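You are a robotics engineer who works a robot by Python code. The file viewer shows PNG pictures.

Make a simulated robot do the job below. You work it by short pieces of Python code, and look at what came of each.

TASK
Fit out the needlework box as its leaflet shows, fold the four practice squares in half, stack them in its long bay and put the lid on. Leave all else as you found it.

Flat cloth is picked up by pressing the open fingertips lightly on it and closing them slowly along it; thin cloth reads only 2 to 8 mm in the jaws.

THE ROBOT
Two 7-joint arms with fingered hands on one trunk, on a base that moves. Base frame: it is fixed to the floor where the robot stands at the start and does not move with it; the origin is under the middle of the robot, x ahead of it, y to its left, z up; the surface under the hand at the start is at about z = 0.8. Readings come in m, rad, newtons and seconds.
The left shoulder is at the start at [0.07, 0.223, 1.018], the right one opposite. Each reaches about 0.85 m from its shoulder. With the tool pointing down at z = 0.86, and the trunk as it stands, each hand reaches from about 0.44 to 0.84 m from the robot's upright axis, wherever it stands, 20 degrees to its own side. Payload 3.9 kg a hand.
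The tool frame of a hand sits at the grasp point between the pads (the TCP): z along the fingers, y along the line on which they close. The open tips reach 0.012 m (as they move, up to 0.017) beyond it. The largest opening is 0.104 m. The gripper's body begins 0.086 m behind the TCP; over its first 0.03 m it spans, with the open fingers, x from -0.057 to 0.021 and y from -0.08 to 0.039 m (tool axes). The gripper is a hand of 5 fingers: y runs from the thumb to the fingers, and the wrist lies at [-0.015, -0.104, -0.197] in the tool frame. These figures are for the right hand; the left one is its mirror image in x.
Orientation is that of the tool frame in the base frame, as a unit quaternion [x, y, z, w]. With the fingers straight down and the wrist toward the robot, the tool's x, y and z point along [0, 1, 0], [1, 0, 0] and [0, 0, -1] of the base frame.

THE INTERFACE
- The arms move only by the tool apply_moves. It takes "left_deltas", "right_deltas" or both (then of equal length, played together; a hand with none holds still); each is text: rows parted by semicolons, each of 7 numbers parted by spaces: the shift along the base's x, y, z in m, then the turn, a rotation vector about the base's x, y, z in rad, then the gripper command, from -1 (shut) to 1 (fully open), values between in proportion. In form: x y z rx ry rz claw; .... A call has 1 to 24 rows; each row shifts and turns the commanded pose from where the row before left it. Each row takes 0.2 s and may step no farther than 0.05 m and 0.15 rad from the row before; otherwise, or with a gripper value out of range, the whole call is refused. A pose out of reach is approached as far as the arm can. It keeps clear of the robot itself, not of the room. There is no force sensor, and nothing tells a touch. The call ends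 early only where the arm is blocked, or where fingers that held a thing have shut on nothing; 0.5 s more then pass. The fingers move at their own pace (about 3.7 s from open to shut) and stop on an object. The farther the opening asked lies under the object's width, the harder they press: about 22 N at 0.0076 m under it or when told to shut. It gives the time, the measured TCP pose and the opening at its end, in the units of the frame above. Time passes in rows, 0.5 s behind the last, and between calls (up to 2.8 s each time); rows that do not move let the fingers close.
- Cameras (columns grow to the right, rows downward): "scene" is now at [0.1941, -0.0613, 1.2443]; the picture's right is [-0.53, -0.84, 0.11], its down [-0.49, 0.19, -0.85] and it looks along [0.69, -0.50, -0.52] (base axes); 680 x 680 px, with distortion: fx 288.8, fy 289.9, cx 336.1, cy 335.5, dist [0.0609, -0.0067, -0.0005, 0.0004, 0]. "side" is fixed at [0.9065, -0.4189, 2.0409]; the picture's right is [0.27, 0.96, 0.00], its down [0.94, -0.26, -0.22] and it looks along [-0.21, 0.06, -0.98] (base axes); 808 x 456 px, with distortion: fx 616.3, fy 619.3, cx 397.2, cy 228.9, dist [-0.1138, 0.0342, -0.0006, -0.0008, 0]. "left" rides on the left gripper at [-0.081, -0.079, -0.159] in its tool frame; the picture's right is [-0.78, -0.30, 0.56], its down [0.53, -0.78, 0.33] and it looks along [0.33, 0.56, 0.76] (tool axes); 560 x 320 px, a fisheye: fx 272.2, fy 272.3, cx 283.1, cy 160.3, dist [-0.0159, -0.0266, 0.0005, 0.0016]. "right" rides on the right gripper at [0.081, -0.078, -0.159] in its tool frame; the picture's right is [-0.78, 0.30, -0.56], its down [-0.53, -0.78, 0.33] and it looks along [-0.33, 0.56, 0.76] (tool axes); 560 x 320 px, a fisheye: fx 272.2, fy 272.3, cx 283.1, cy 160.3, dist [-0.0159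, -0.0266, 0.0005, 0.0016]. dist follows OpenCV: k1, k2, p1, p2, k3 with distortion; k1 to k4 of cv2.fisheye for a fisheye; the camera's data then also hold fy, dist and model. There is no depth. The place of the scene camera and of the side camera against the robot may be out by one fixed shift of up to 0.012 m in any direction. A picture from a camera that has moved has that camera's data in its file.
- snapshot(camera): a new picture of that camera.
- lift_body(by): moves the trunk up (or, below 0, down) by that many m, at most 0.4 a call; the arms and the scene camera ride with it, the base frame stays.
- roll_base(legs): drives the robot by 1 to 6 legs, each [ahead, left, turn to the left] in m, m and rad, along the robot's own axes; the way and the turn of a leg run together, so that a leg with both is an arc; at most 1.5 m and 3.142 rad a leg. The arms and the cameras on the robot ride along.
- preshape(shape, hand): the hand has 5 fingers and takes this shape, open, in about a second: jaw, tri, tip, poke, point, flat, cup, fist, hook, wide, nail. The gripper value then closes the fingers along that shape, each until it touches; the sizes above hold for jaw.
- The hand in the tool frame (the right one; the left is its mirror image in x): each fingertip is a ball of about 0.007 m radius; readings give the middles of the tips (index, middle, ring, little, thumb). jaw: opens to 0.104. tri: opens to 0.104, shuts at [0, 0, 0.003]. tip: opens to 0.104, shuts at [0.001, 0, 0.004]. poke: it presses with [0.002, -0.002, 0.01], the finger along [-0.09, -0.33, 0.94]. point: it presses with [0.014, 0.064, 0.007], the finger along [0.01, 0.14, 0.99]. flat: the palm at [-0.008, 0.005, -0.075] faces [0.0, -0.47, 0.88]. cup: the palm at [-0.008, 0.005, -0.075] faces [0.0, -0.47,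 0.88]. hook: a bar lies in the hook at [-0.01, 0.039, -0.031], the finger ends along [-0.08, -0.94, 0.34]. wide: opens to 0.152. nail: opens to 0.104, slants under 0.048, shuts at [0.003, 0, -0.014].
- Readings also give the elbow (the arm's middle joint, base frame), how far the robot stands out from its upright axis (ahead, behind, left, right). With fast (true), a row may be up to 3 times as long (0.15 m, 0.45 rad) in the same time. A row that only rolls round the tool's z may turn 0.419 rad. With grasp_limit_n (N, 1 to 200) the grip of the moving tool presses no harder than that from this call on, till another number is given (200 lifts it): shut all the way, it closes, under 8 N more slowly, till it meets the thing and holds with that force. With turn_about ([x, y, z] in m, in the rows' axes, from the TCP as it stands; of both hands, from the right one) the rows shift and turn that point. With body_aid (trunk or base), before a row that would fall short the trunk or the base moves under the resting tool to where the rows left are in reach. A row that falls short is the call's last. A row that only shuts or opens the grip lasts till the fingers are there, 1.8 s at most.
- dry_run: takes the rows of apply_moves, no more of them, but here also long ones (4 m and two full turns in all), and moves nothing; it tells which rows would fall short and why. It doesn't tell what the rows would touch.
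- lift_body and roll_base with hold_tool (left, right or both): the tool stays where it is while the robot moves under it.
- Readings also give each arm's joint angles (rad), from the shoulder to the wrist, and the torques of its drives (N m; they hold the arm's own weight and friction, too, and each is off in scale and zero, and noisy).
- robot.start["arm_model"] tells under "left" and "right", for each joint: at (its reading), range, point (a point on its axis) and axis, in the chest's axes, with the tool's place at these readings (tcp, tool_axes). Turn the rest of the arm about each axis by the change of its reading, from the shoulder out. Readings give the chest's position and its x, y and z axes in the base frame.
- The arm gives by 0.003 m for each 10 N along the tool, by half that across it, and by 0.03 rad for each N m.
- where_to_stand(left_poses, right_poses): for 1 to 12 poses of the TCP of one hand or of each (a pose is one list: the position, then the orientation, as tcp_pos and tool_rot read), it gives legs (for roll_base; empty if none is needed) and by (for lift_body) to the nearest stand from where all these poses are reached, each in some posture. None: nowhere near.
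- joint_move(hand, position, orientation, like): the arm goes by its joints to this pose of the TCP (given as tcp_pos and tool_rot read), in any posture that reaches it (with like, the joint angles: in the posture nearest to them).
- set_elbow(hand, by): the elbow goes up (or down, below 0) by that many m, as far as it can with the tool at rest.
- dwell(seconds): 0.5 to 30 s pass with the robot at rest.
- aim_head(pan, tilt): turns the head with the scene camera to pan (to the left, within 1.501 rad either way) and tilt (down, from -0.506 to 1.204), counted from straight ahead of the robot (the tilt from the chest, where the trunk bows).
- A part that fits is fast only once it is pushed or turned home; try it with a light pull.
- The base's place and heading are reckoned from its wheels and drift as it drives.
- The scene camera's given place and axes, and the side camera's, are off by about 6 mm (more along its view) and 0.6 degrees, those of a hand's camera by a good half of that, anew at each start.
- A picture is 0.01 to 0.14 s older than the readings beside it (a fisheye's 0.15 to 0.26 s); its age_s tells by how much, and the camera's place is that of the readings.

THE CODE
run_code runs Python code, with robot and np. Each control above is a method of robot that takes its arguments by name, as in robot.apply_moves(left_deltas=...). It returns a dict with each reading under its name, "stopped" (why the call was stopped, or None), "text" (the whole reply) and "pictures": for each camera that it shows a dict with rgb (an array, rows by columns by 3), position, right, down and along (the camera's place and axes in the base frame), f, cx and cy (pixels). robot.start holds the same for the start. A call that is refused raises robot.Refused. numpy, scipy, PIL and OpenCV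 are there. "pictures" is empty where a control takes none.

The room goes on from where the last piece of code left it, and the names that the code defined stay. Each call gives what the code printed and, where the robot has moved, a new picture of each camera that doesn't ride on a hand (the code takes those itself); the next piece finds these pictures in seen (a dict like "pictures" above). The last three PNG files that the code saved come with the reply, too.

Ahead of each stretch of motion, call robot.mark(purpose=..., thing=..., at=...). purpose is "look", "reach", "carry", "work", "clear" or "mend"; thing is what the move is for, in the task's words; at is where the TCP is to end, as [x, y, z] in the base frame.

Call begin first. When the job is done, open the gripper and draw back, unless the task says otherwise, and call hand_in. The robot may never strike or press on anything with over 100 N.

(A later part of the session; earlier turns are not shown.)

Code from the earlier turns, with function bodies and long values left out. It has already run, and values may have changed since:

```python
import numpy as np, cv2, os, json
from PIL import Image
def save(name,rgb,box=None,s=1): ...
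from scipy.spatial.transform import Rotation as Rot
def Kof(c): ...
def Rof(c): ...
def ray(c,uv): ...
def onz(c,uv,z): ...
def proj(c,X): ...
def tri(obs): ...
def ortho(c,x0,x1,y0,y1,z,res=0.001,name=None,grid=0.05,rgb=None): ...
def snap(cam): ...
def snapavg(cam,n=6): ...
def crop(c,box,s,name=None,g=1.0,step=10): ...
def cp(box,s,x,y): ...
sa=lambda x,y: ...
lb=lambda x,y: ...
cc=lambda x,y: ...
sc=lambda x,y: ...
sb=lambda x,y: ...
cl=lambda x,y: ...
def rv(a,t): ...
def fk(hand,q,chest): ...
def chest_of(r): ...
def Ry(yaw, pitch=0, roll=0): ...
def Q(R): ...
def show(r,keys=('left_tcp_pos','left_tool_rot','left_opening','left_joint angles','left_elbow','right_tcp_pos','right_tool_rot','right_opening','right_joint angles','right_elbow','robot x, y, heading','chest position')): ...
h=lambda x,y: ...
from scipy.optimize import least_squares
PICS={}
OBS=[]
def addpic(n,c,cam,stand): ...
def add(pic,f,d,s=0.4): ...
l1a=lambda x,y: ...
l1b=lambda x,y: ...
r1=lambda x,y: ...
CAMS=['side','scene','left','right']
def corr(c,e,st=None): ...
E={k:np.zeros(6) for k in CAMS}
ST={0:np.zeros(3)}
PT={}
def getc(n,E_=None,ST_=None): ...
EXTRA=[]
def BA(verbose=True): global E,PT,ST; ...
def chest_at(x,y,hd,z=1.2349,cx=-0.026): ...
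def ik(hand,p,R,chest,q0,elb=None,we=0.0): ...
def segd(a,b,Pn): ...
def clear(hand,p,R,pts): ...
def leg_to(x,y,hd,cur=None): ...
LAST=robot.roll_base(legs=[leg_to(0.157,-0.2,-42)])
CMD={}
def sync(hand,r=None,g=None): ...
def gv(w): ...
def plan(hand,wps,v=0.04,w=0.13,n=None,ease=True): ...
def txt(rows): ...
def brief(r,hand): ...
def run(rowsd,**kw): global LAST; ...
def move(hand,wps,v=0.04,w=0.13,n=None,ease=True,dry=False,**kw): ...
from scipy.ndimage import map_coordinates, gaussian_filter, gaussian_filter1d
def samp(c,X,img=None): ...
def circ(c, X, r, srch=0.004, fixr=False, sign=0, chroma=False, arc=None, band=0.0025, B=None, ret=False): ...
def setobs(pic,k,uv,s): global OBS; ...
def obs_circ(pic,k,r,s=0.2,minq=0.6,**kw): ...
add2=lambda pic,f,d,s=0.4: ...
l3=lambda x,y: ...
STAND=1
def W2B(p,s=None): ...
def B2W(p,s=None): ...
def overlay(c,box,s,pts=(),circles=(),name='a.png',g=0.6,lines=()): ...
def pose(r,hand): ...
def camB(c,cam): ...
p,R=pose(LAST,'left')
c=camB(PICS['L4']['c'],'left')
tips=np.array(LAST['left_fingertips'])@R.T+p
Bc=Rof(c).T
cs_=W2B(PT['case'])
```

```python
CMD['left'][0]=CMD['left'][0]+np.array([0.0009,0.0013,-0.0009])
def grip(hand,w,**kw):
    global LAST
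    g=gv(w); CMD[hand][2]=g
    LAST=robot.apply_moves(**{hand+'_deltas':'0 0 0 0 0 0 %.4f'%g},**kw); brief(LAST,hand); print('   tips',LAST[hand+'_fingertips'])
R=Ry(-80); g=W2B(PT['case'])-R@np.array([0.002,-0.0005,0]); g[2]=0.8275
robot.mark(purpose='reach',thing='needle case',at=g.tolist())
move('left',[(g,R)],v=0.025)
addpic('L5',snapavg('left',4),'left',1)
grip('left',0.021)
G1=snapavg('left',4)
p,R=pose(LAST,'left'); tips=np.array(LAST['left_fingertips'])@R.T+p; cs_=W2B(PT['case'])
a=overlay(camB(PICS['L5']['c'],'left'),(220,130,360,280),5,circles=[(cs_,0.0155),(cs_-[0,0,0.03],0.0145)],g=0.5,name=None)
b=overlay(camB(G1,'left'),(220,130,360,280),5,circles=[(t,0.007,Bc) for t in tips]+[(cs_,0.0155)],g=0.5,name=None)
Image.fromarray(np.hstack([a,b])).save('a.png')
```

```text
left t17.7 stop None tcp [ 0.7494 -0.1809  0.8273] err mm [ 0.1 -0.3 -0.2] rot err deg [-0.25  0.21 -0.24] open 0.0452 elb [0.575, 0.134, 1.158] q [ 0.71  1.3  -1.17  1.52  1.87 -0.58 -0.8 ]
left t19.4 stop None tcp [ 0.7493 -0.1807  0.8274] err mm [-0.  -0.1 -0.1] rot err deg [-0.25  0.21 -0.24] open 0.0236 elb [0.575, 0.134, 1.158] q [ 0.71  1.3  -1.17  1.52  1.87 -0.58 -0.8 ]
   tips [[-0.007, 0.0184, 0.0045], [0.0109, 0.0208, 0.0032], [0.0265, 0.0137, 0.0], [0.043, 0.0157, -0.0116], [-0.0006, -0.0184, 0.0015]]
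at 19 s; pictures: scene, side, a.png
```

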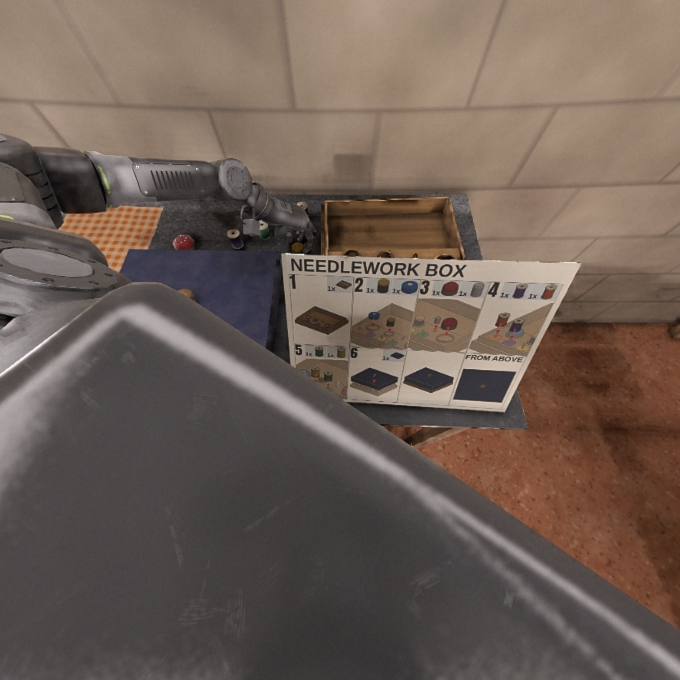

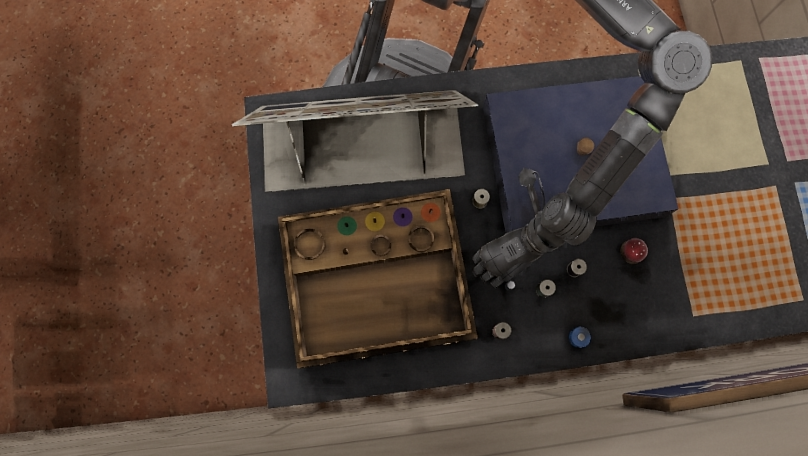

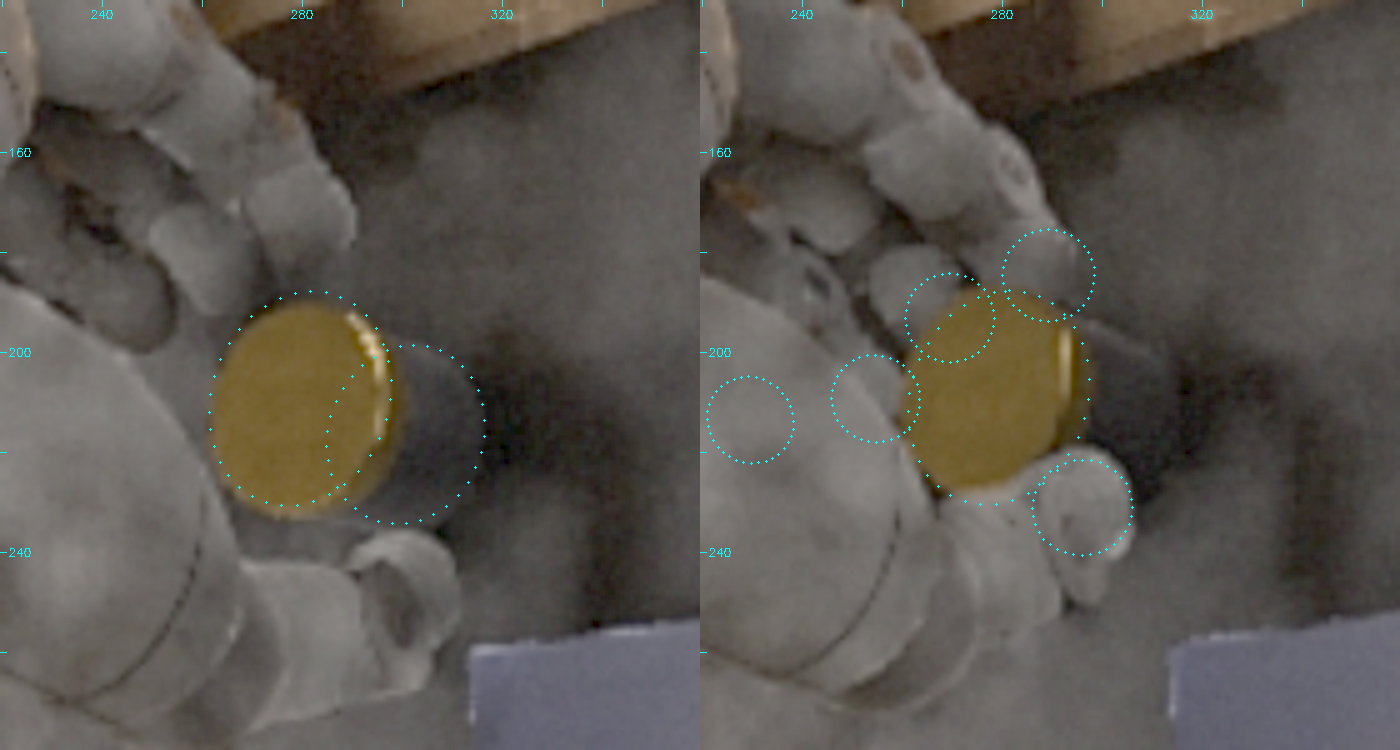

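```python
t=W2B(PT['rC']); R=Ry(-92); g=t-R@np.array([0.002,0.0,0]); 
robot.mark(purpose='carry',thing='needle case',at=[g[0],g[1],0.877])
p=CMD['left'][0]
move('left',[(p+[0,0,0.045],),([0.735,-0.215,0.925],Ry(-83)),([0.69,-0.34,0.925],Ry(-90)),([g[0],g[1],0.905],R)])
addpic('L6',snapavg('left',5),'left',1); crop(PICS['L6']['c'],(200,40,520,320),4,'a.png',0.65,step=20)
```

```text
left t21.8 stop None tcp [ 0.6629 -0.3878  0.9045] err mm [-0.6 -1.4 -0.5] rot err deg [-0.11  0.35  0.05] open 0.0244 elb [0.615, 0.012, 1.122] q [ 1.    0.91 -1.18  1.64  1.38 -0.88 -0.25]
at 22 s; pictures: scene, side, a.png
```

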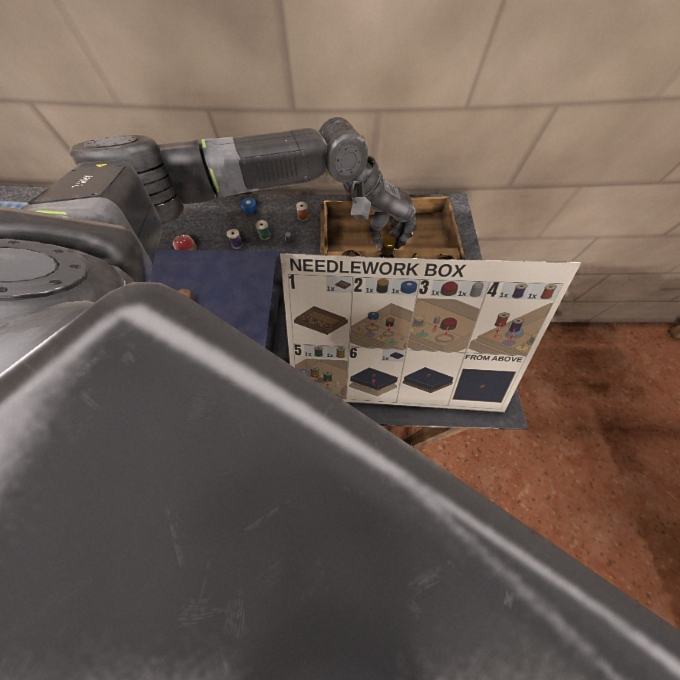

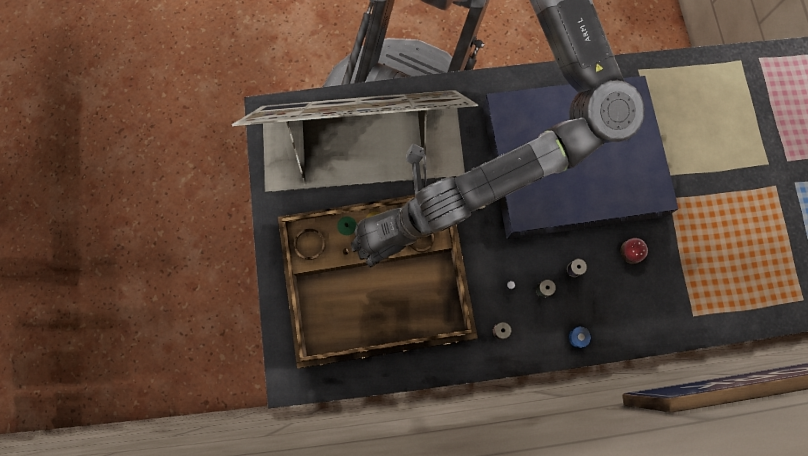

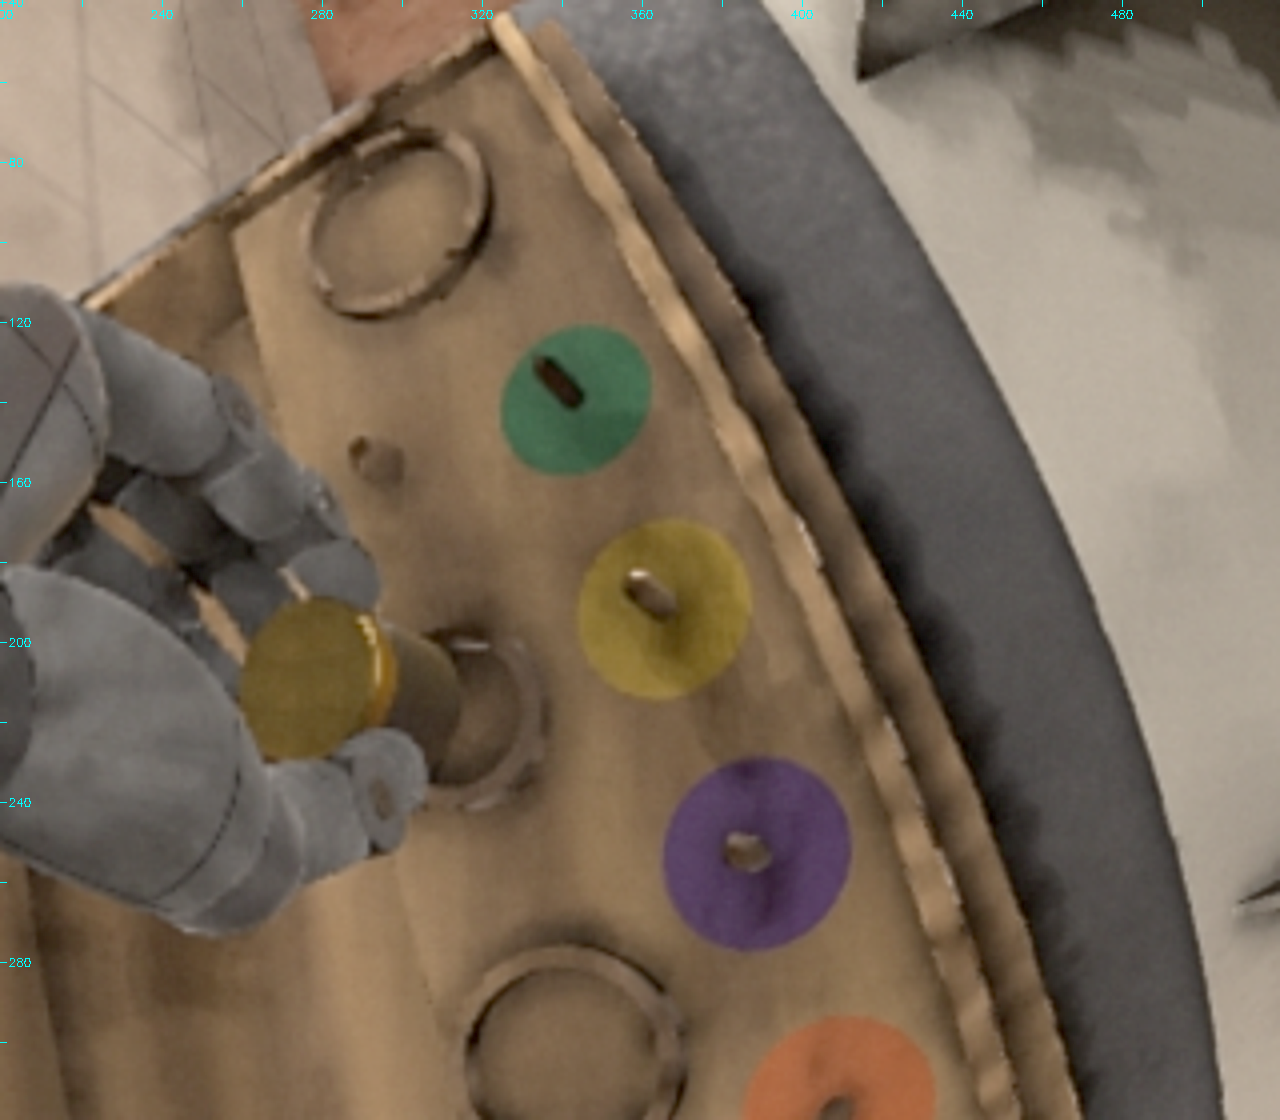

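```python
PE={}
def getc(n,E_=None,ST_=None,PE_=None):
    E_=E_ or E; ST_=ST_ or ST; p=PICS[n]; pe=(PE if PE_ is None else PE_).get(n,np.zeros(6))
    return corr(p['c'],E_[p['cam']]+pe,None if p['cam']=='side' else ST_[p['stand']])
from scipy.sparse import lil_matrix
def BA(verbose=True):
    global E,ST,PT
    names=sorted({o[1] for o in OBS}); names=[n for n in names if len({o[0] for o in OBS if o[1]==n})>=2]
    for p in PICS.values(): ST.setdefault(p['stand'],np.zeros(3))
    sts=[s for s in sorted(ST) if s!=0]
    for n in names:
        if n not in PT: PT[n]=tri([(getc(o[0]),o[2]) for o in OBS if o[1]==n])[0]
    ix={n:i for i,n in enumerate(names)}; G={}
    for o in OBS:
        if o[1] in ix: G.setdefault(o[0],[]).append(o)
    G={k:(np.array([ix[o[1]] for o in v]),np.array([o[2] for o in v]),np.array([o[3] for o in v]),[o[1] for o in v]) for k,v in G.items()}
    pes=[k for k in G if PICS[k]['cam']!='side']; n1=24+3*len(sts); n2=n1+6*len(pes)
    x0=np.concatenate([E[k] for k in CAMS]+[ST[s] for s in sts]+[PE.get(k,np.zeros(6)) for k in pes]+[PT[n] for n in names])
    def un(x):
        E_={k:x[6*i:6*i+6] for i,k in enumerate(CAMS)}; ST_={0:np.zeros(3)}; ST_.update({s:x[24+3*i:27+3*i] for i,s in enumerate(sts)})
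        return E_,ST_,{k:x[n1+6*i:n1+6*i+6] for i,k in enumerate(pes)},x[n2:].reshape(-1,3)
    cache={}
    def f(x):
        E_,ST_,PE_,X=un(x); r=[]
        for k,(i,uv,s,_) in G.items():
            key=np.concatenate([E_[PICS[k]['cam']],ST_[PICS[k]['stand']],PE_.get(k,[]),X[i].ravel()]).tobytes()
            if (k,key) not in cache: cache[(k,key)]=((proj(getc(k,E_,ST_,PE_),X[i])-uv)/s[:,None]).ravel()
            r.append(cache[(k,key)])
        for k in CAMS: r.append(E_[k]/(np.array([.008]*3+[.007]*3) if k in('side','scene') else np.array([.002]*3+[.004]*3)))
        for s in sts: r.append(ST_[s]/np.array([.02,.02,.03]))
        r.append(x[n1:n2]/np.tile([.0005]*3+[.0015]*3,len(pes)))
        D={n:X[i] for n,i in ix.items()}
        for grp in (['yel','org','grn','pur'],['dO','dP','dY','dG','deckL','deckR'],['pO','pP','pY','pG'],['bFL','bFR','bNL','bNR'],['rT','rC','rP']):
            z=np.array([D[g][2] for g in grp if g in D]); r.append((z-z.mean())/0.0002)
        for a in 'OPYG': r.append((D['p'+a][:2]-D['d'+a][:2])/0.0002)
        r.append((D['dO']-2*D['dP']+D['dY'])/0.0001); r.append((D['dP']-2*D['dY']+D['dG'])/0.0001)
        for fn in EXTRA: r.append(fn(D,E_))
        return np.concatenate(r)
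    s=least_squares(f,x0,loss='soft_l1',x_scale=0.001,f_scale=1.5,max_nfev=25)
    E_,ST_,PE_,X=un(s.x); E.update(E_); ST.update(ST_); PE.update(PE_); PT.update({n:X[i] for n,i in ix.items()})
    if verbose:
        for k in CAMS: print(k,E[k][:3]*1000,np.degrees(E[k][3:]))
        print(ST)
        for k,(i,uv,sg,nn) in G.items():
            e=np.linalg.norm(proj(getc(k),X[i])-uv,axis=1); print(k,'rms %.2f'%np.sqrt((e**2).mean()),np.round(PE.get(k,np.zeros(6))*1000,1),[(n,round(float(v),1)) for n,v,g in zip(nn,e,sg) if v>2.5*g])
for k in('dP','dY','dG'): obs_circ('L6',k,0.019,srch=0.004,chroma=True,s=0.15)
for k in('dO','dP'): obs_circ('L5',k,0.019,srch=0.004,chroma=True)
obs_circ('L5','yel',0.0158,srch=0.004,sign=-1,s=0.15)
obs_circ('L5','case',0.015,srch=0.003,chroma=True,s=0.4)
l6=lambda x,y:cp((200,40),4,x,y)
add2('L6',l6,dict(pG=(541,362),pY=(634,579),post=(358,449),rP=(398,221)),0.6)
l4=lambda x,y:cp((300,0),7,x,y)
add2('L4',l4,dict(pO=(687,392),pP=(554,139),rT=(350,462),rC=(243,152),bNL=(1047,600)),0.6)
BA()
for k in ('case','yel','dO','dP','dY','dG','pO','post','rT','rC','rP','bNL','thim','tape'): print(k,PT[k])
c=getc('L6'); z=PT['dO'][2]
ortho(c,0.59,0.72,-0.57,-0.26,PT['rC'][2],0.00022,'a.png',grid=0.02,rgb=(255*(c['rgb']/255.)**0.65).astype(np.uint8))
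```

```text
L6 dP d mm [-2.  -2.3] r 0.0189 e 0.0001 q 1.00 
L6 dY d mm [-1.5 -1.1] r 0.0192 e 0.0003 q 0.64 
L6 dG d mm [-1.7 -1.8] r 0.0186 e 0.0001 q 0.99 
L5 dO d mm [0.8 2.2] r 0.0193 e 0.0002 q 0.90 
L5 yel d mm [0.9 1.4] r 0.0155 e 0.0001 q 1.00 
L5 case d mm [0.5 1.3] r 0.0156 e 0.0003 q 0.70 
side [-0.9681  0.1849  0.3065] [0.04   0.057  0.1107]
scene [ 1.2076 14.2213  5.5909] [-0.2718 -0.1401  0.1549]
left [-0.204  -0.22   -2.3472] [0.009  0.2408 0.0299]
right [-0.0905  1.4661  0.4323] [-0.0384 -0.0074  0.0972]
{0: array([0., 0., 0.]), 1: array([ 0.0036, -0.0032,  0.0085])}
C0 rms 0.31 [ 0.  -0.  -0.1 -0.1  0.4 -0.6] []
L0 rms 0.25 [-0.  -0.1  0.  -0.   0.3 -0. ] []
S0 rms 0.51 [0. 0. 0. 0. 0. 0.] []
L1 rms 0.48 [-0.1  0.  -0.1  0.1 -0.2 -0.8] []
R1 rms 0.54 [-0.   0.1  0.  -0.1 -0.   0.2] []
C1 rms 0.61 [-0.   0.1  0.1 -0.1 -0.5  0.7] [('bFR', 1.7)]
L3 rms 0.63 [-0.2 -0.6  0.2  1.6 -0.6 -0.8] [('pG', 1.3)]
L4 rms 0.57 [ 0.3  0.5  0.  -1.   0.5  1.1] []
L6 rms 0.60 [-0.6  0.9 -0.5 -0.9 -0.4  1. ] [('dY', 1.0)]
L5 rms 0.15 [ 0.7 -0.5  0.2  0.5  0.9 -0.4] []
case [ 0.7564 -0.1778  0.8306]
yel [ 0.6275 -0.1624  0.8376]
dO [ 0.6341 -0.2742  0.8498]
dP [ 0.6278 -0.3299  0.8499]
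dY [ 0.6215 -0.3856  0.8499]
dG [ 0.6152 -0.4414  0.8499]
pO [ 0.6341 -0.2743  0.8707]
post [ 0.665  -0.4572  0.8627]
rT [ 0.6805 -0.3075  0.8532]
rC [ 0.6713 -0.3869  0.8532]
rP [ 0.6305 -0.5217  0.8531]
bNL [ 0.6054 -0.2335  0.8575]
thim [ 0.8134 -0.1577  0.8211]
tape [ 0.9505 -0.0531  0.8192]
at 22 s; pictures: a.png
```

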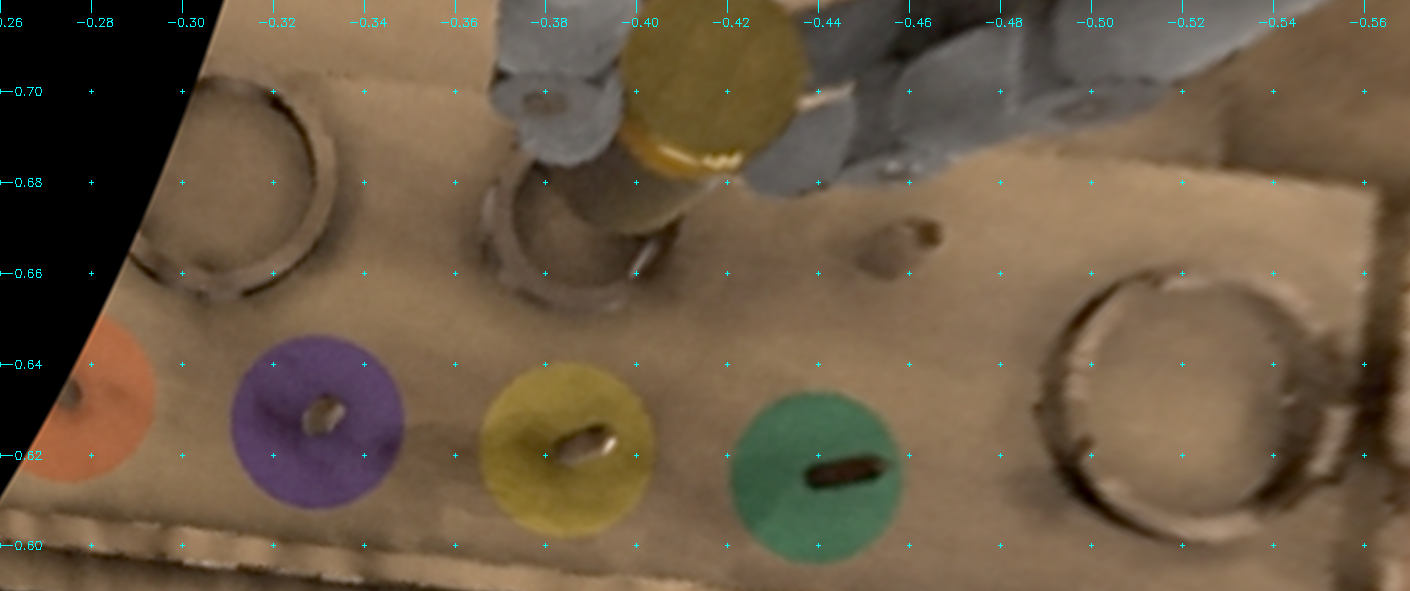

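```python
def disc(c,X,r=0.019,srch=0.004,arc=None):
    im=np.log(c['rgb'].astype(float)+8); im=im-im.mean(2,keepdims=True)
    t=np.radians(np.arange(0,360,10) if arc is None else np.concatenate([np.arange(a,b,10) for a,b in arc])); ring=lambda rr:np.array(X)+np.c_[rr*np.cos(t),rr*np.sin(t),0*t]
    d=np.median(samp(c,ring(r*0.7),im),0)-np.median(samp(c,ring(r*1.25),im),0)
    ch=c['rgb'].astype(float); ch=ch/(ch.sum(2,keepdims=True)+10)
    d=np.median(samp(c,ring(r*0.7),ch),0)-np.median(samp(c,ring(r*1.25),ch),0)
    c2=dict(c); c2['rgb']=(ch@d/np.dot(d,d))[...,None]*100
    return circ(c2,X,r,srch=srch,sign=-1,arc=arc)
def obs_disc(pic,k,s=0.15,minq=0.7,**kw):
    c=getc(pic); uv=proj(c,PT[k])
    if not(12<uv[0]<c['rgb'].shape[1]-12 and 12<uv[1]<c['rgb'].shape[0]-12): return
    C,rr,e,q=disc(c,PT[k],**kw); print(pic,k,'d mm',np.round((C-PT[k])[:2]*1000,1),'r %.4f e %.4f q %.2f'%(rr,e,q), '' if q>=minq else 'SKIP')
    if q>=minq: setobs(pic,k,proj(c,C),s)
for pic in('S0','L1','L3','L4','L5','L6'):
    for k in('dO','dP','dY','dG'): obs_disc(pic,k,srch=0.002)
BA()
for k in ('case','yel','dO','dG','pO','post','rT','rC','rP','bNL','thim','tape'): print(k,PT[k])
c=getc('L6'); p,R=pose(LAST,'left')
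zt=PT['case'][2]+(0.9045-0.8274)
top=onz(c,l6(312,677),zt); print(top)
C,rr,e,q=circ(c,top,0.0147,srch=0.002,chroma=True,arc=[(-110,70)],fixr=False); print(C,rr,e,q)
rc=PT['rC'].copy(); rc[2]=PT['dO'][2]+0.005
overlay(c,(250,175,350,255),12,circles=[(C,0.0148),(C-[0,0,0.006],0.0148),(C-[0,0,0.031],0.014),(rc,0.0205),(rc,0.0165),(rc-[0,0,0.005],0.0165)],g=0.6);
```

```text
S0 dO d mm [-0.2  0.1] r 0.0192 e 0.0003 q 0.77 
S0 dP d mm [-0.  0.] r 0.0186 e 0.0002 q 1.00 
S0 dY d mm [1.  2.5] r 0.0193 e 0.0002 q 0.59 SKIP
S0 dG d mm [-0.1 -0.1] r 0.0184 e 0.0002 q 1.00 
L1 dO d mm [0.6 0.4] r 0.0195 e 0.0004 q 0.63 SKIP
L1 dP d mm [-0.2  0.2] r 0.0183 e 0.0002 q 0.94 
L1 dY d mm [1. 3.] r 0.0196 e 0.0004 q 0.56 SKIP
L1 dG d mm [-0.4  0. ] r 0.0178 e 0.0001 q 0.90 
L3 dO d mm [0.1 0.1] r 0.0195 e 0.0002 q 0.90 
L3 dP d mm [ 0.1 -0. ] r 0.0188 e 0.0002 q 1.00 
L3 dY d mm [ 0.6 -1.8] r 0.0195 e 0.0004 q 0.58 SKIP
L3 dG d mm [ 0.2 -0.3] r 0.0185 e 0.0001 q 1.00 
L4 dO d mm [0.  0.1] r 0.0195 e 0.0002 q 0.93 
L4 dP d mm [ 0.1 -0. ] r 0.0189 e 0.0001 q 0.94 
L5 dO d mm [-0. -0.] r 0.0196 e 0.0002 q 0.86 
L6 dP d mm [-0.1 -0.2] r 0.0190 e 0.0001 q 1.00 
L6 dY d mm [0.2 0.9] r 0.0195 e 0.0003 q 0.64 SKIP
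L6 dG d mm [ 0.1 -0.2] r 0.0188 e 0.0001 q 0.97 
side [-0.9531  0.0978  0.271 ] [0.0337 0.0555 0.1145]
scene [ 1.198  14.2384  5.6024] [-0.2711 -0.1385  0.1529]
left [-0.2155 -0.2226 -2.3373] [0.009  0.2461 0.0232]
right [-0.086   1.4735  0.444 ] [-0.0394 -0.0058  0.0975]
{0: array([0., 0., 0.]), 1: array([ 0.0037, -0.0031,  0.0082])}
C0 rms 0.31 [ 0.  -0.  -0.1 -0.1  0.4 -0.6] []
L0 rms 0.25 [-0.  -0.1  0.   0.   0.3 -0. ] []
S0 rms 0.51 [0. 0. 0. 0. 0. 0.] []
L1 rms 0.48 [-0.1  0.  -0.1  0.  -0.2 -0.8] []
R1 rms 0.54 [-0.   0.1  0.  -0.1 -0.   0.2] []
C1 rms 0.61 [-0.   0.1  0.1 -0.1 -0.5  0.7] [('bFR', 1.7)]
L3 rms 0.64 [-0.2 -0.6  0.2  1.5 -0.6 -0.8] [('pG', 1.4)]
L4 rms 0.58 [ 0.3  0.5  0.  -0.9  0.6  1.3] []
L6 rms 0.60 [-0.6  0.8 -0.5 -0.9 -0.5  1. ] [('dY', 1.0)]
L5 rms 0.15 [ 0.7 -0.5  0.2  0.4  0.9 -0.4] []
case [ 0.7564 -0.1779  0.8305]
yel [ 0.6275 -0.1624  0.8375]
dO [ 0.6342 -0.2742  0.8498]
dG [ 0.6152 -0.4415  0.8499]
pO [ 0.6341 -0.2743  0.8707]
post [ 0.665  -0.4572  0.8628]
rT [ 0.6805 -0.3076  0.8532]
rC [ 0.6713 -0.3869  0.8532]
rP [ 0.6305 -0.5217  0.8532]
bNL [ 0.6054 -0.2335  0.8575]
thim [ 0.8135 -0.1577  0.821 ]
tape [ 0.9506 -0.0532  0.8191]
[ 0.6744 -0.3873  0.9076]
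[ 0.6757 -0.388   0.9076] 0.015084583223193044 0.00021980714349787833 0.75
at 22 s; pictures: a.png
```

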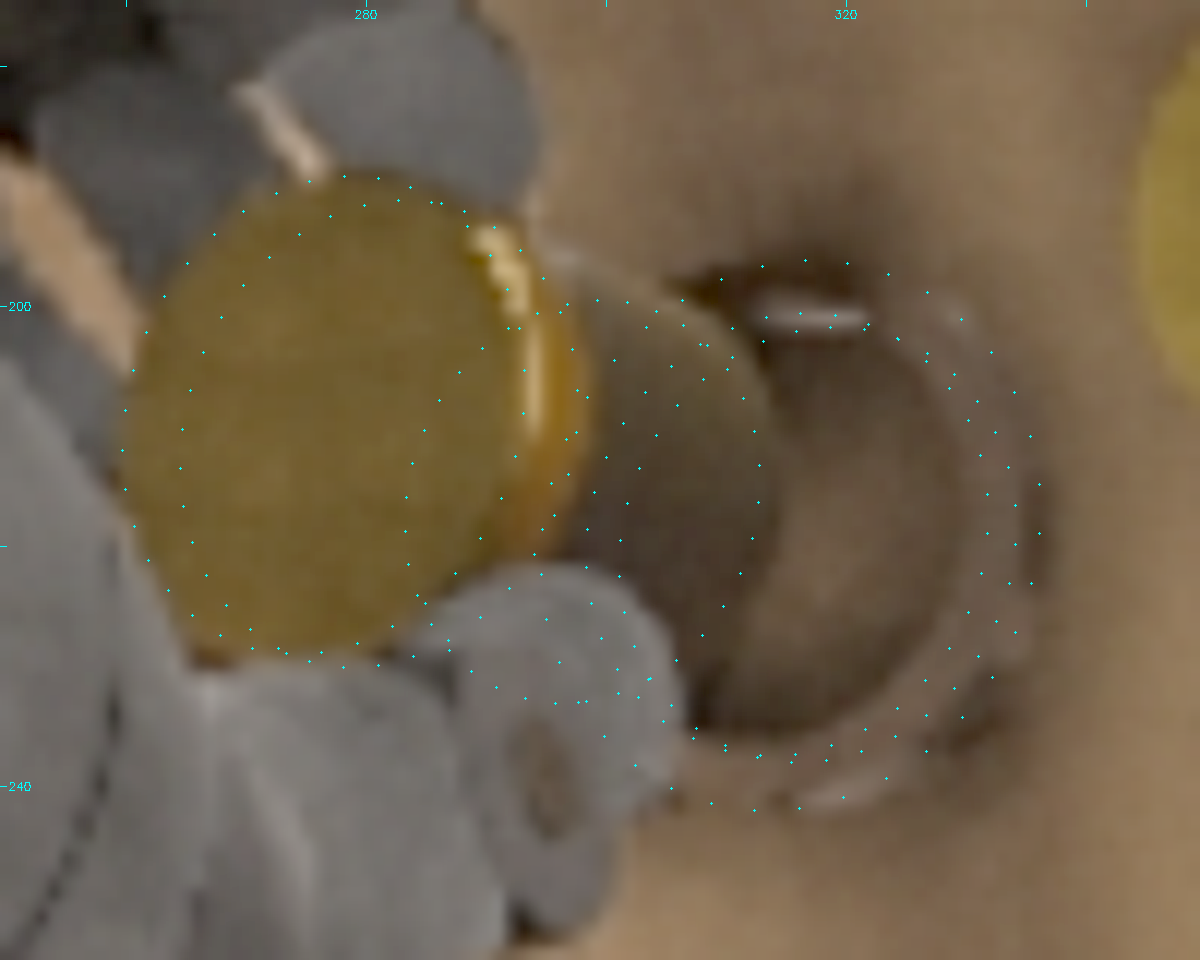

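```python
OBS=[o for o in OBS if not(o[0]=='L6' and o[1]=='dY')]
def resync(hand):
    p,R=pose(LAST,hand); return p-CMD[hand][0]
p,R=pose(LAST,'left'); tgt=p+np.array([-0.0032,0.0007,0]); print('want',tgt,LAST['left_joint torques'])
cm=CMD['left'][0]+np.array([-0.0032,0.0007,0])
move('left',[([cm[0],cm[1],0.893],),([cm[0],cm[1],0.8855],)],v=0.008); print(LAST['left_joint torques'])
A1=snapavg('left',3)
p,R=pose(LAST,'left'); print('off',(p-tgt)[:2]*1000)
cm=CMD['left'][0]-np.r_[(p-tgt)[:2],0]
move('left',[([cm[0],cm[1],0.875],)],v=0.004); print(LAST['left_joint torques'])
A2=snapavg('left',3)
Image.fromarray(np.hstack([crop(x,(240,170,340,260),7,None,0.6,step=20) for x in (A1,A2)])).save('a.png')
```

```text
want [ 0.6597 -0.3871  0.9045] [14.43, 4.54, 8.1, 2.21, 0.28, 0.86, -0.07]
left t23.5 stop None tcp [ 0.6608 -0.3856  0.8855] err mm [0.5 0.1 0. ] rot err deg [-0.22  0.35  0.05] open 0.0248 elb [0.612, 0.013, 1.115] q [ 0.97  0.91 -1.19  1.63  1.37 -0.85 -0.27]
[13.81, 4.99, 8.02, 2.88, 0.32, 0.9, -0.04]
off [1.1 1.5]
left t24.7 stop None tcp [ 0.661  -0.3876  0.878 ] err mm [ 1.8 -0.4  3. ] rot err deg [-0.46  0.12  0.17] open 0.0248 elb [0.611, 0.011, 1.111] q [ 0.96  0.9  -1.19  1.61  1.36 -0.83 -0.27]
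[11.4, 3.78, 5.54, 2.29, 0.31, 0.25, -0.06]
at 25 s; pictures: scene, side, a.png
```

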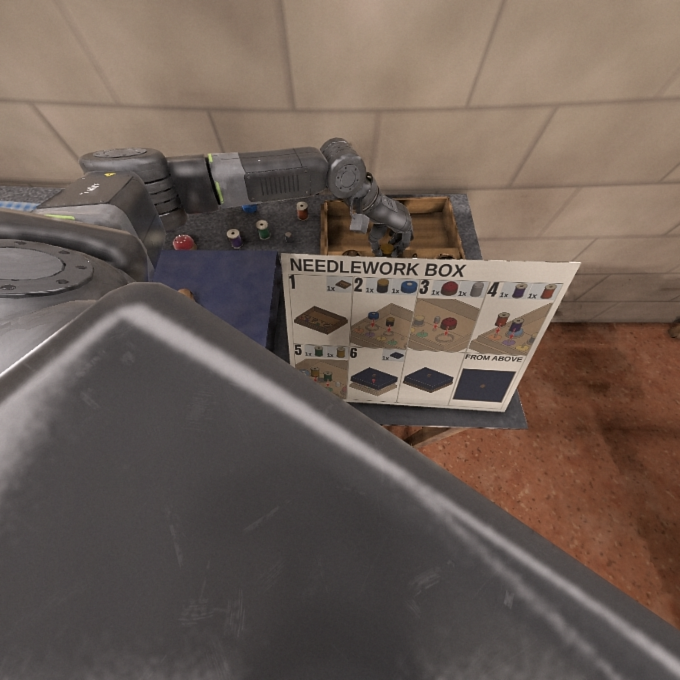

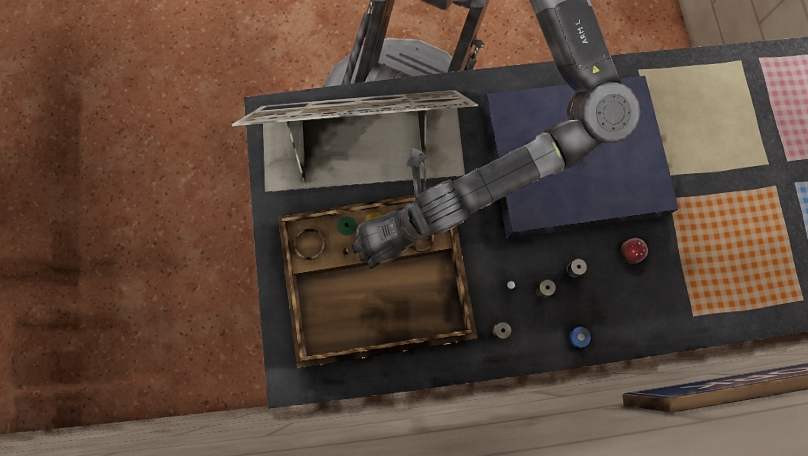

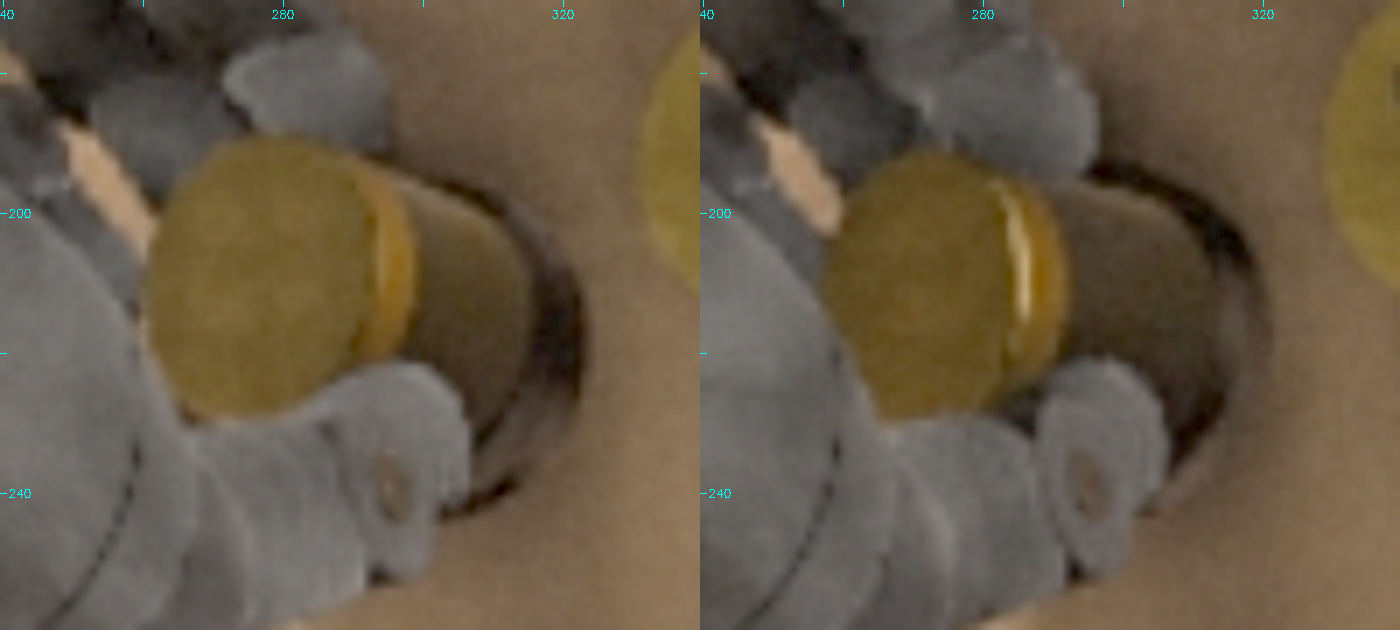

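```python
addpic('L7',A1,'left',1); addpic('L8',snapavg('left',6),'left',1)
def localfit(pic,keys=('dO','dP','dG'),**kw):
    # shift this picture's camera so that the discs fall on their known places
    PE[pic]=np.zeros(6); c=getc(pic); ob=[]
    for k in keys:
        uv=proj(c,PT[k])
        if 14<uv[0]<546 and 14<uv[1]<306:
            C,rr,e,q=disc(c,PT[k],**kw)
            if q>0.7: ob.append((PT[k],proj(c,C),k,np.round((C-PT[k])[:2]*1000,1)))
    def f(e):
        cc_=getc(pic,PE_={pic:e}); return np.concatenate([(proj(cc_,X)-uv)/0.15 for X,uv,_,_ in ob]+[e/np.array([.001]*3+[.0015]*3)])
    PE[pic]=least_squares(f,np.zeros(6),x_scale=0.001).x; print(pic,[(o[2],o[3]) for o in ob],np.round(PE[pic]*1000,2))
    return getc(pic)
c7=localfit('L7'); c8=localfit('L8')
rc=np.array([0.6716,-0.387,0.8498]); U=np.array([0,0,1.])
print(LAST['left_fingertips'])
a=overlay(c7,(245,175,335,255),8,circles=[(rc+U*0.006,0.0198),(rc+U*0.006,0.0154),(rc+U*(0.8885-0.8498),0.0148)],name=None)
b=overlay(c8,(245,175,335,255),8,circles=[(rc+U*0.006,0.0198),(rc+U*0.006,0.0154),(rc+U*0.0305,0.0148)],name=None)
Image.fromarray(np.hstack([a,b])).save('a.png')
c=snapavg('scene',5); crop(c,(350,210,430,270),12,'b.png',0.6)
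```

```text
L7 [('dP', array([1.9, 2.5])), ('dG', array([2.1, 2.1]))] [ 0.83 -2.47  1.29  1.41  0.66  0.41]
L8 [('dP', array([1.1, 0.9])), ('dG', array([1.1, 0.9]))] [ 0.55 -1.14  0.15  0.51  0.22 -0.18]
[[-0.0056, 0.0157, 0.0026], [0.0112, 0.0194, 0.0036], [0.0265, 0.0137, 0.0], [0.043, 0.0157, -0.0116], [0.0005, -0.0183, 0.0021]]
at 25 s; pictures: a.png, b.png
```

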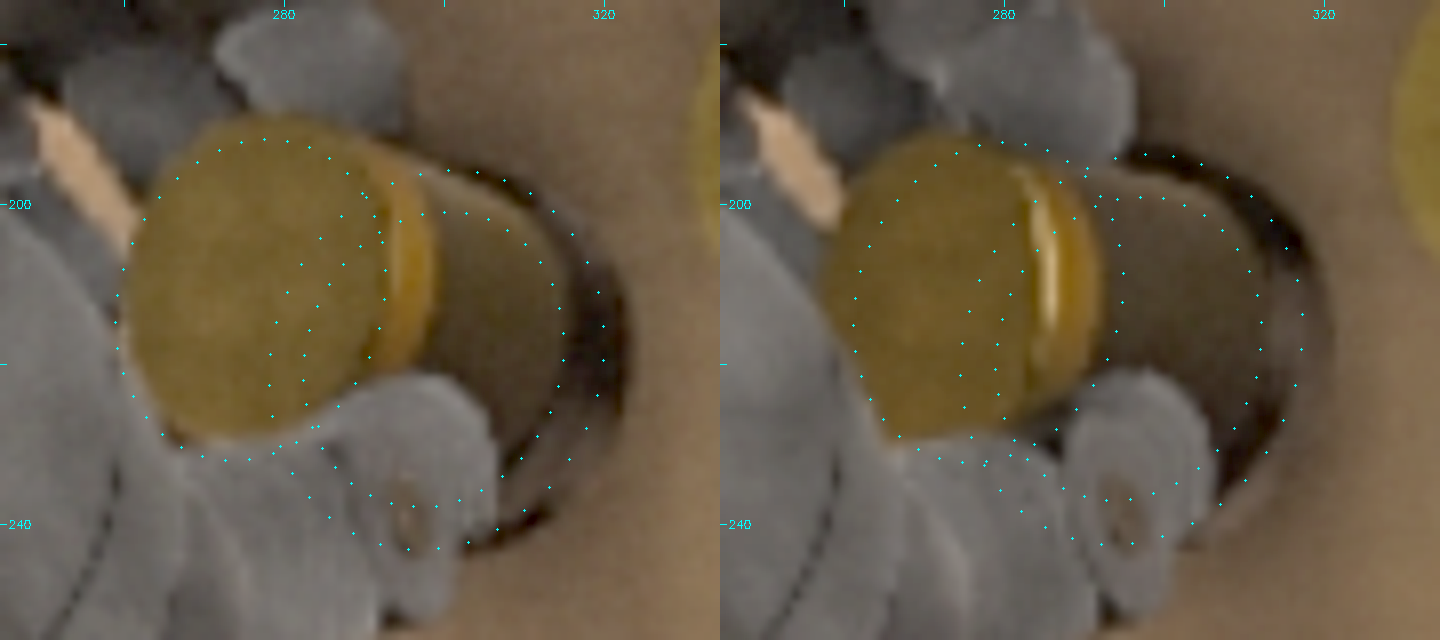

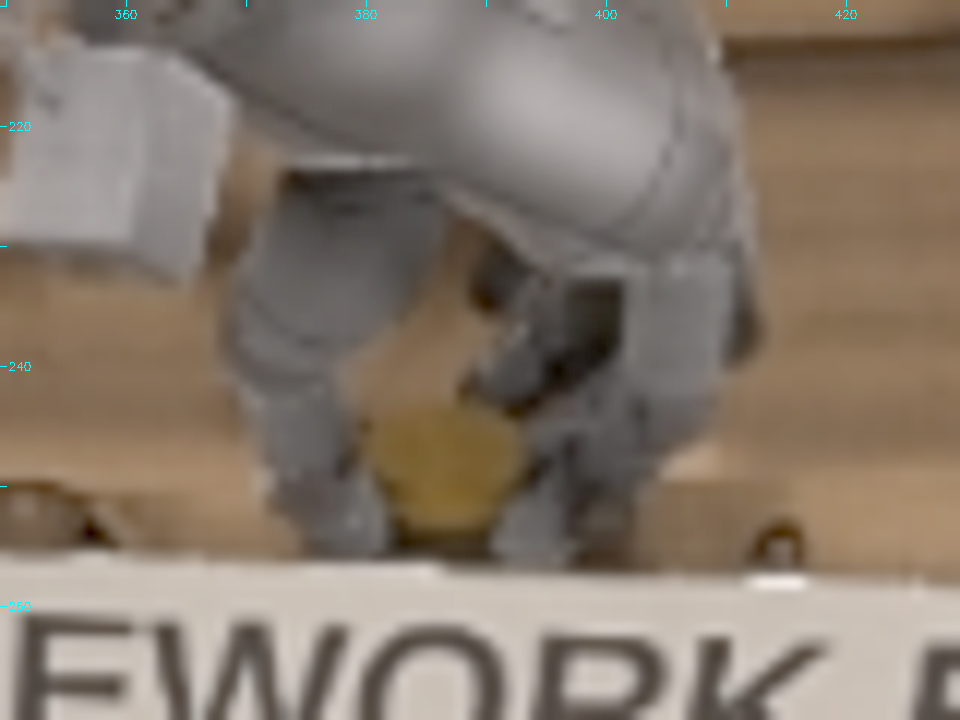

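```python
print('A2 vs L8', A2['position'],PICS['L8']['c']['position'],np.abs(A2['rgb'].astype(int)-PICS['L8']['c']['rgb']).mean(),A2['age_s'])
robot.mark(purpose='mend',thing='needle case',at=[0.663,-0.386,0.877])
move('left',[([0.6605,-0.387,0.8815],),([0.663,-0.386,0.8825],)],v=0.004)
B1=snap('left')
```

```text
A2 vs L8 [ 0.5822 -0.3045  1.0357] [ 0.5822 -0.3045  1.0357] 4.495258556547619 0.219
left t25.8 stop None tcp [ 0.6633 -0.386   0.8829] err mm [0.3 0.  0.4] rot err deg [-0.34  0.35  0.05] open 0.0212 elb [0.612, 0.012, 1.113] q [ 0.96  0.9  -1.18  1.61  1.37 -0.84 -0.28]
at 26 s; pictures: scene, side
```

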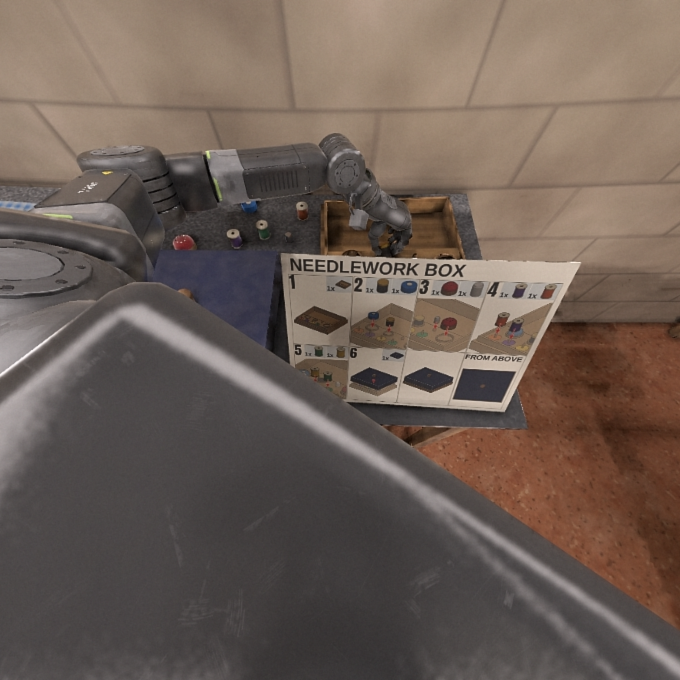

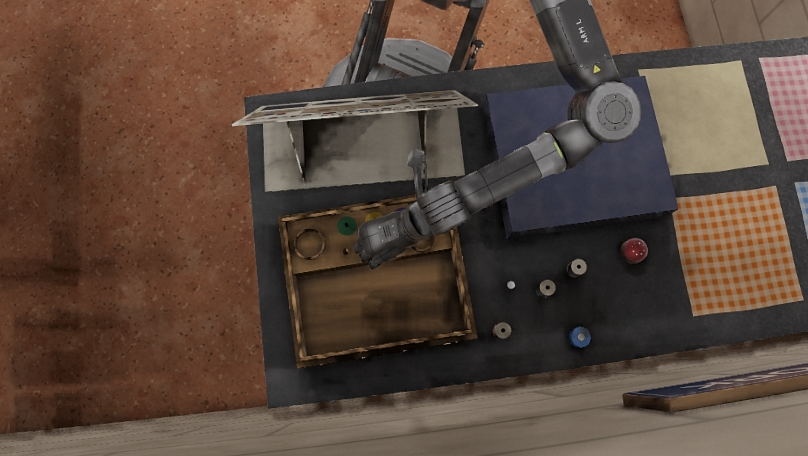

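```python
addpic('L9',snapavg('left',6),'left',1); addpic('B1',B1,'left',1)
print(B1['position'],PICS['L9']['c']['position'])
localfit('B1'); c9=localfit('L9')
overlay(c9,(245,175,335,255),12,circles=[(rc+U*0.006,0.0198),(rc+U*0.006,0.0154)]);
print(robot.snapshot(camera='left')['text'])
```

```text
[ 0.585 -0.303  1.041] [ 0.585 -0.303  1.041]
B1 [('dP', array([1.4, 1.5])), ('dG', array([1.4, 1.1]))] [ 0.75 -1.55  0.98  0.77  0.42  0.09]
L9 [('dP', array([1.4, 1.5])), ('dG', array([1.4, 1.1]))] [ 0.79 -1.55  1.01  0.65  0.31 -0.16]
taken
at 26 s; pictures: a.png
```

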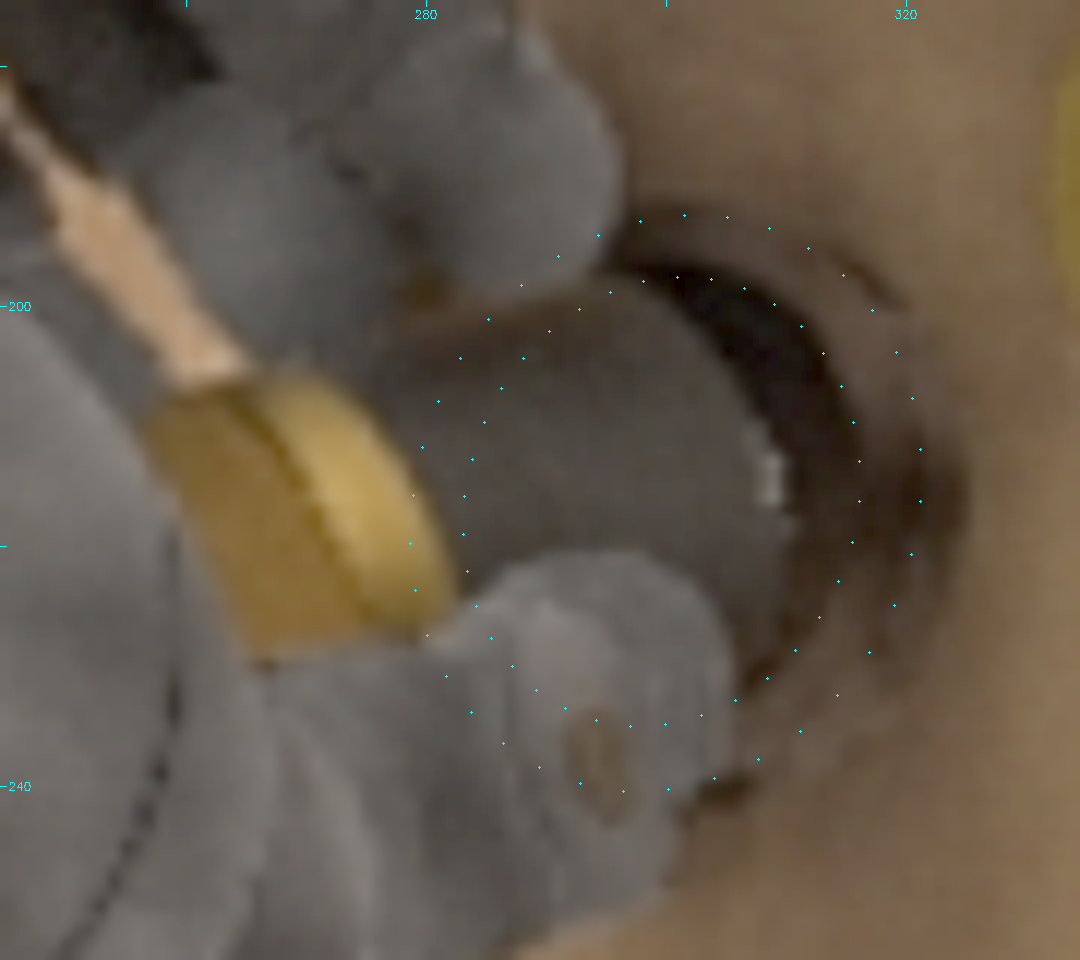

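```python
print(LAST['left_fingertips'],LAST['left_joint torques'])
CS=snapavg('scene',8); SS=snapavg('side',8); RR=snapavg('right',4)
a=crop(CS,(360,220,420,270),12,None,0.55); b=crop(SS,(340,215,410,275),10,None,0.55)
Image.fromarray(np.hstack([a,b])).save('b.png')
crop(PICS['L9']['c'],(235,170,335,255),13,'a.png',0.45,step=10)
save('c.png',RR['rgb'],None,2)
```

```text
[[-0.0056, 0.0152, 0.0023], [0.0098, 0.0168, 0.0031], [0.0281, 0.0138, -0.0003], [0.0428, 0.0156, -0.0111], [0.0001, -0.018, 0.003]] [14.66, 4.97, 7.73, 2.22, 0.06, 0.72, -0.03]
at 26 s; pictures: b.png, a.png, c.png
```

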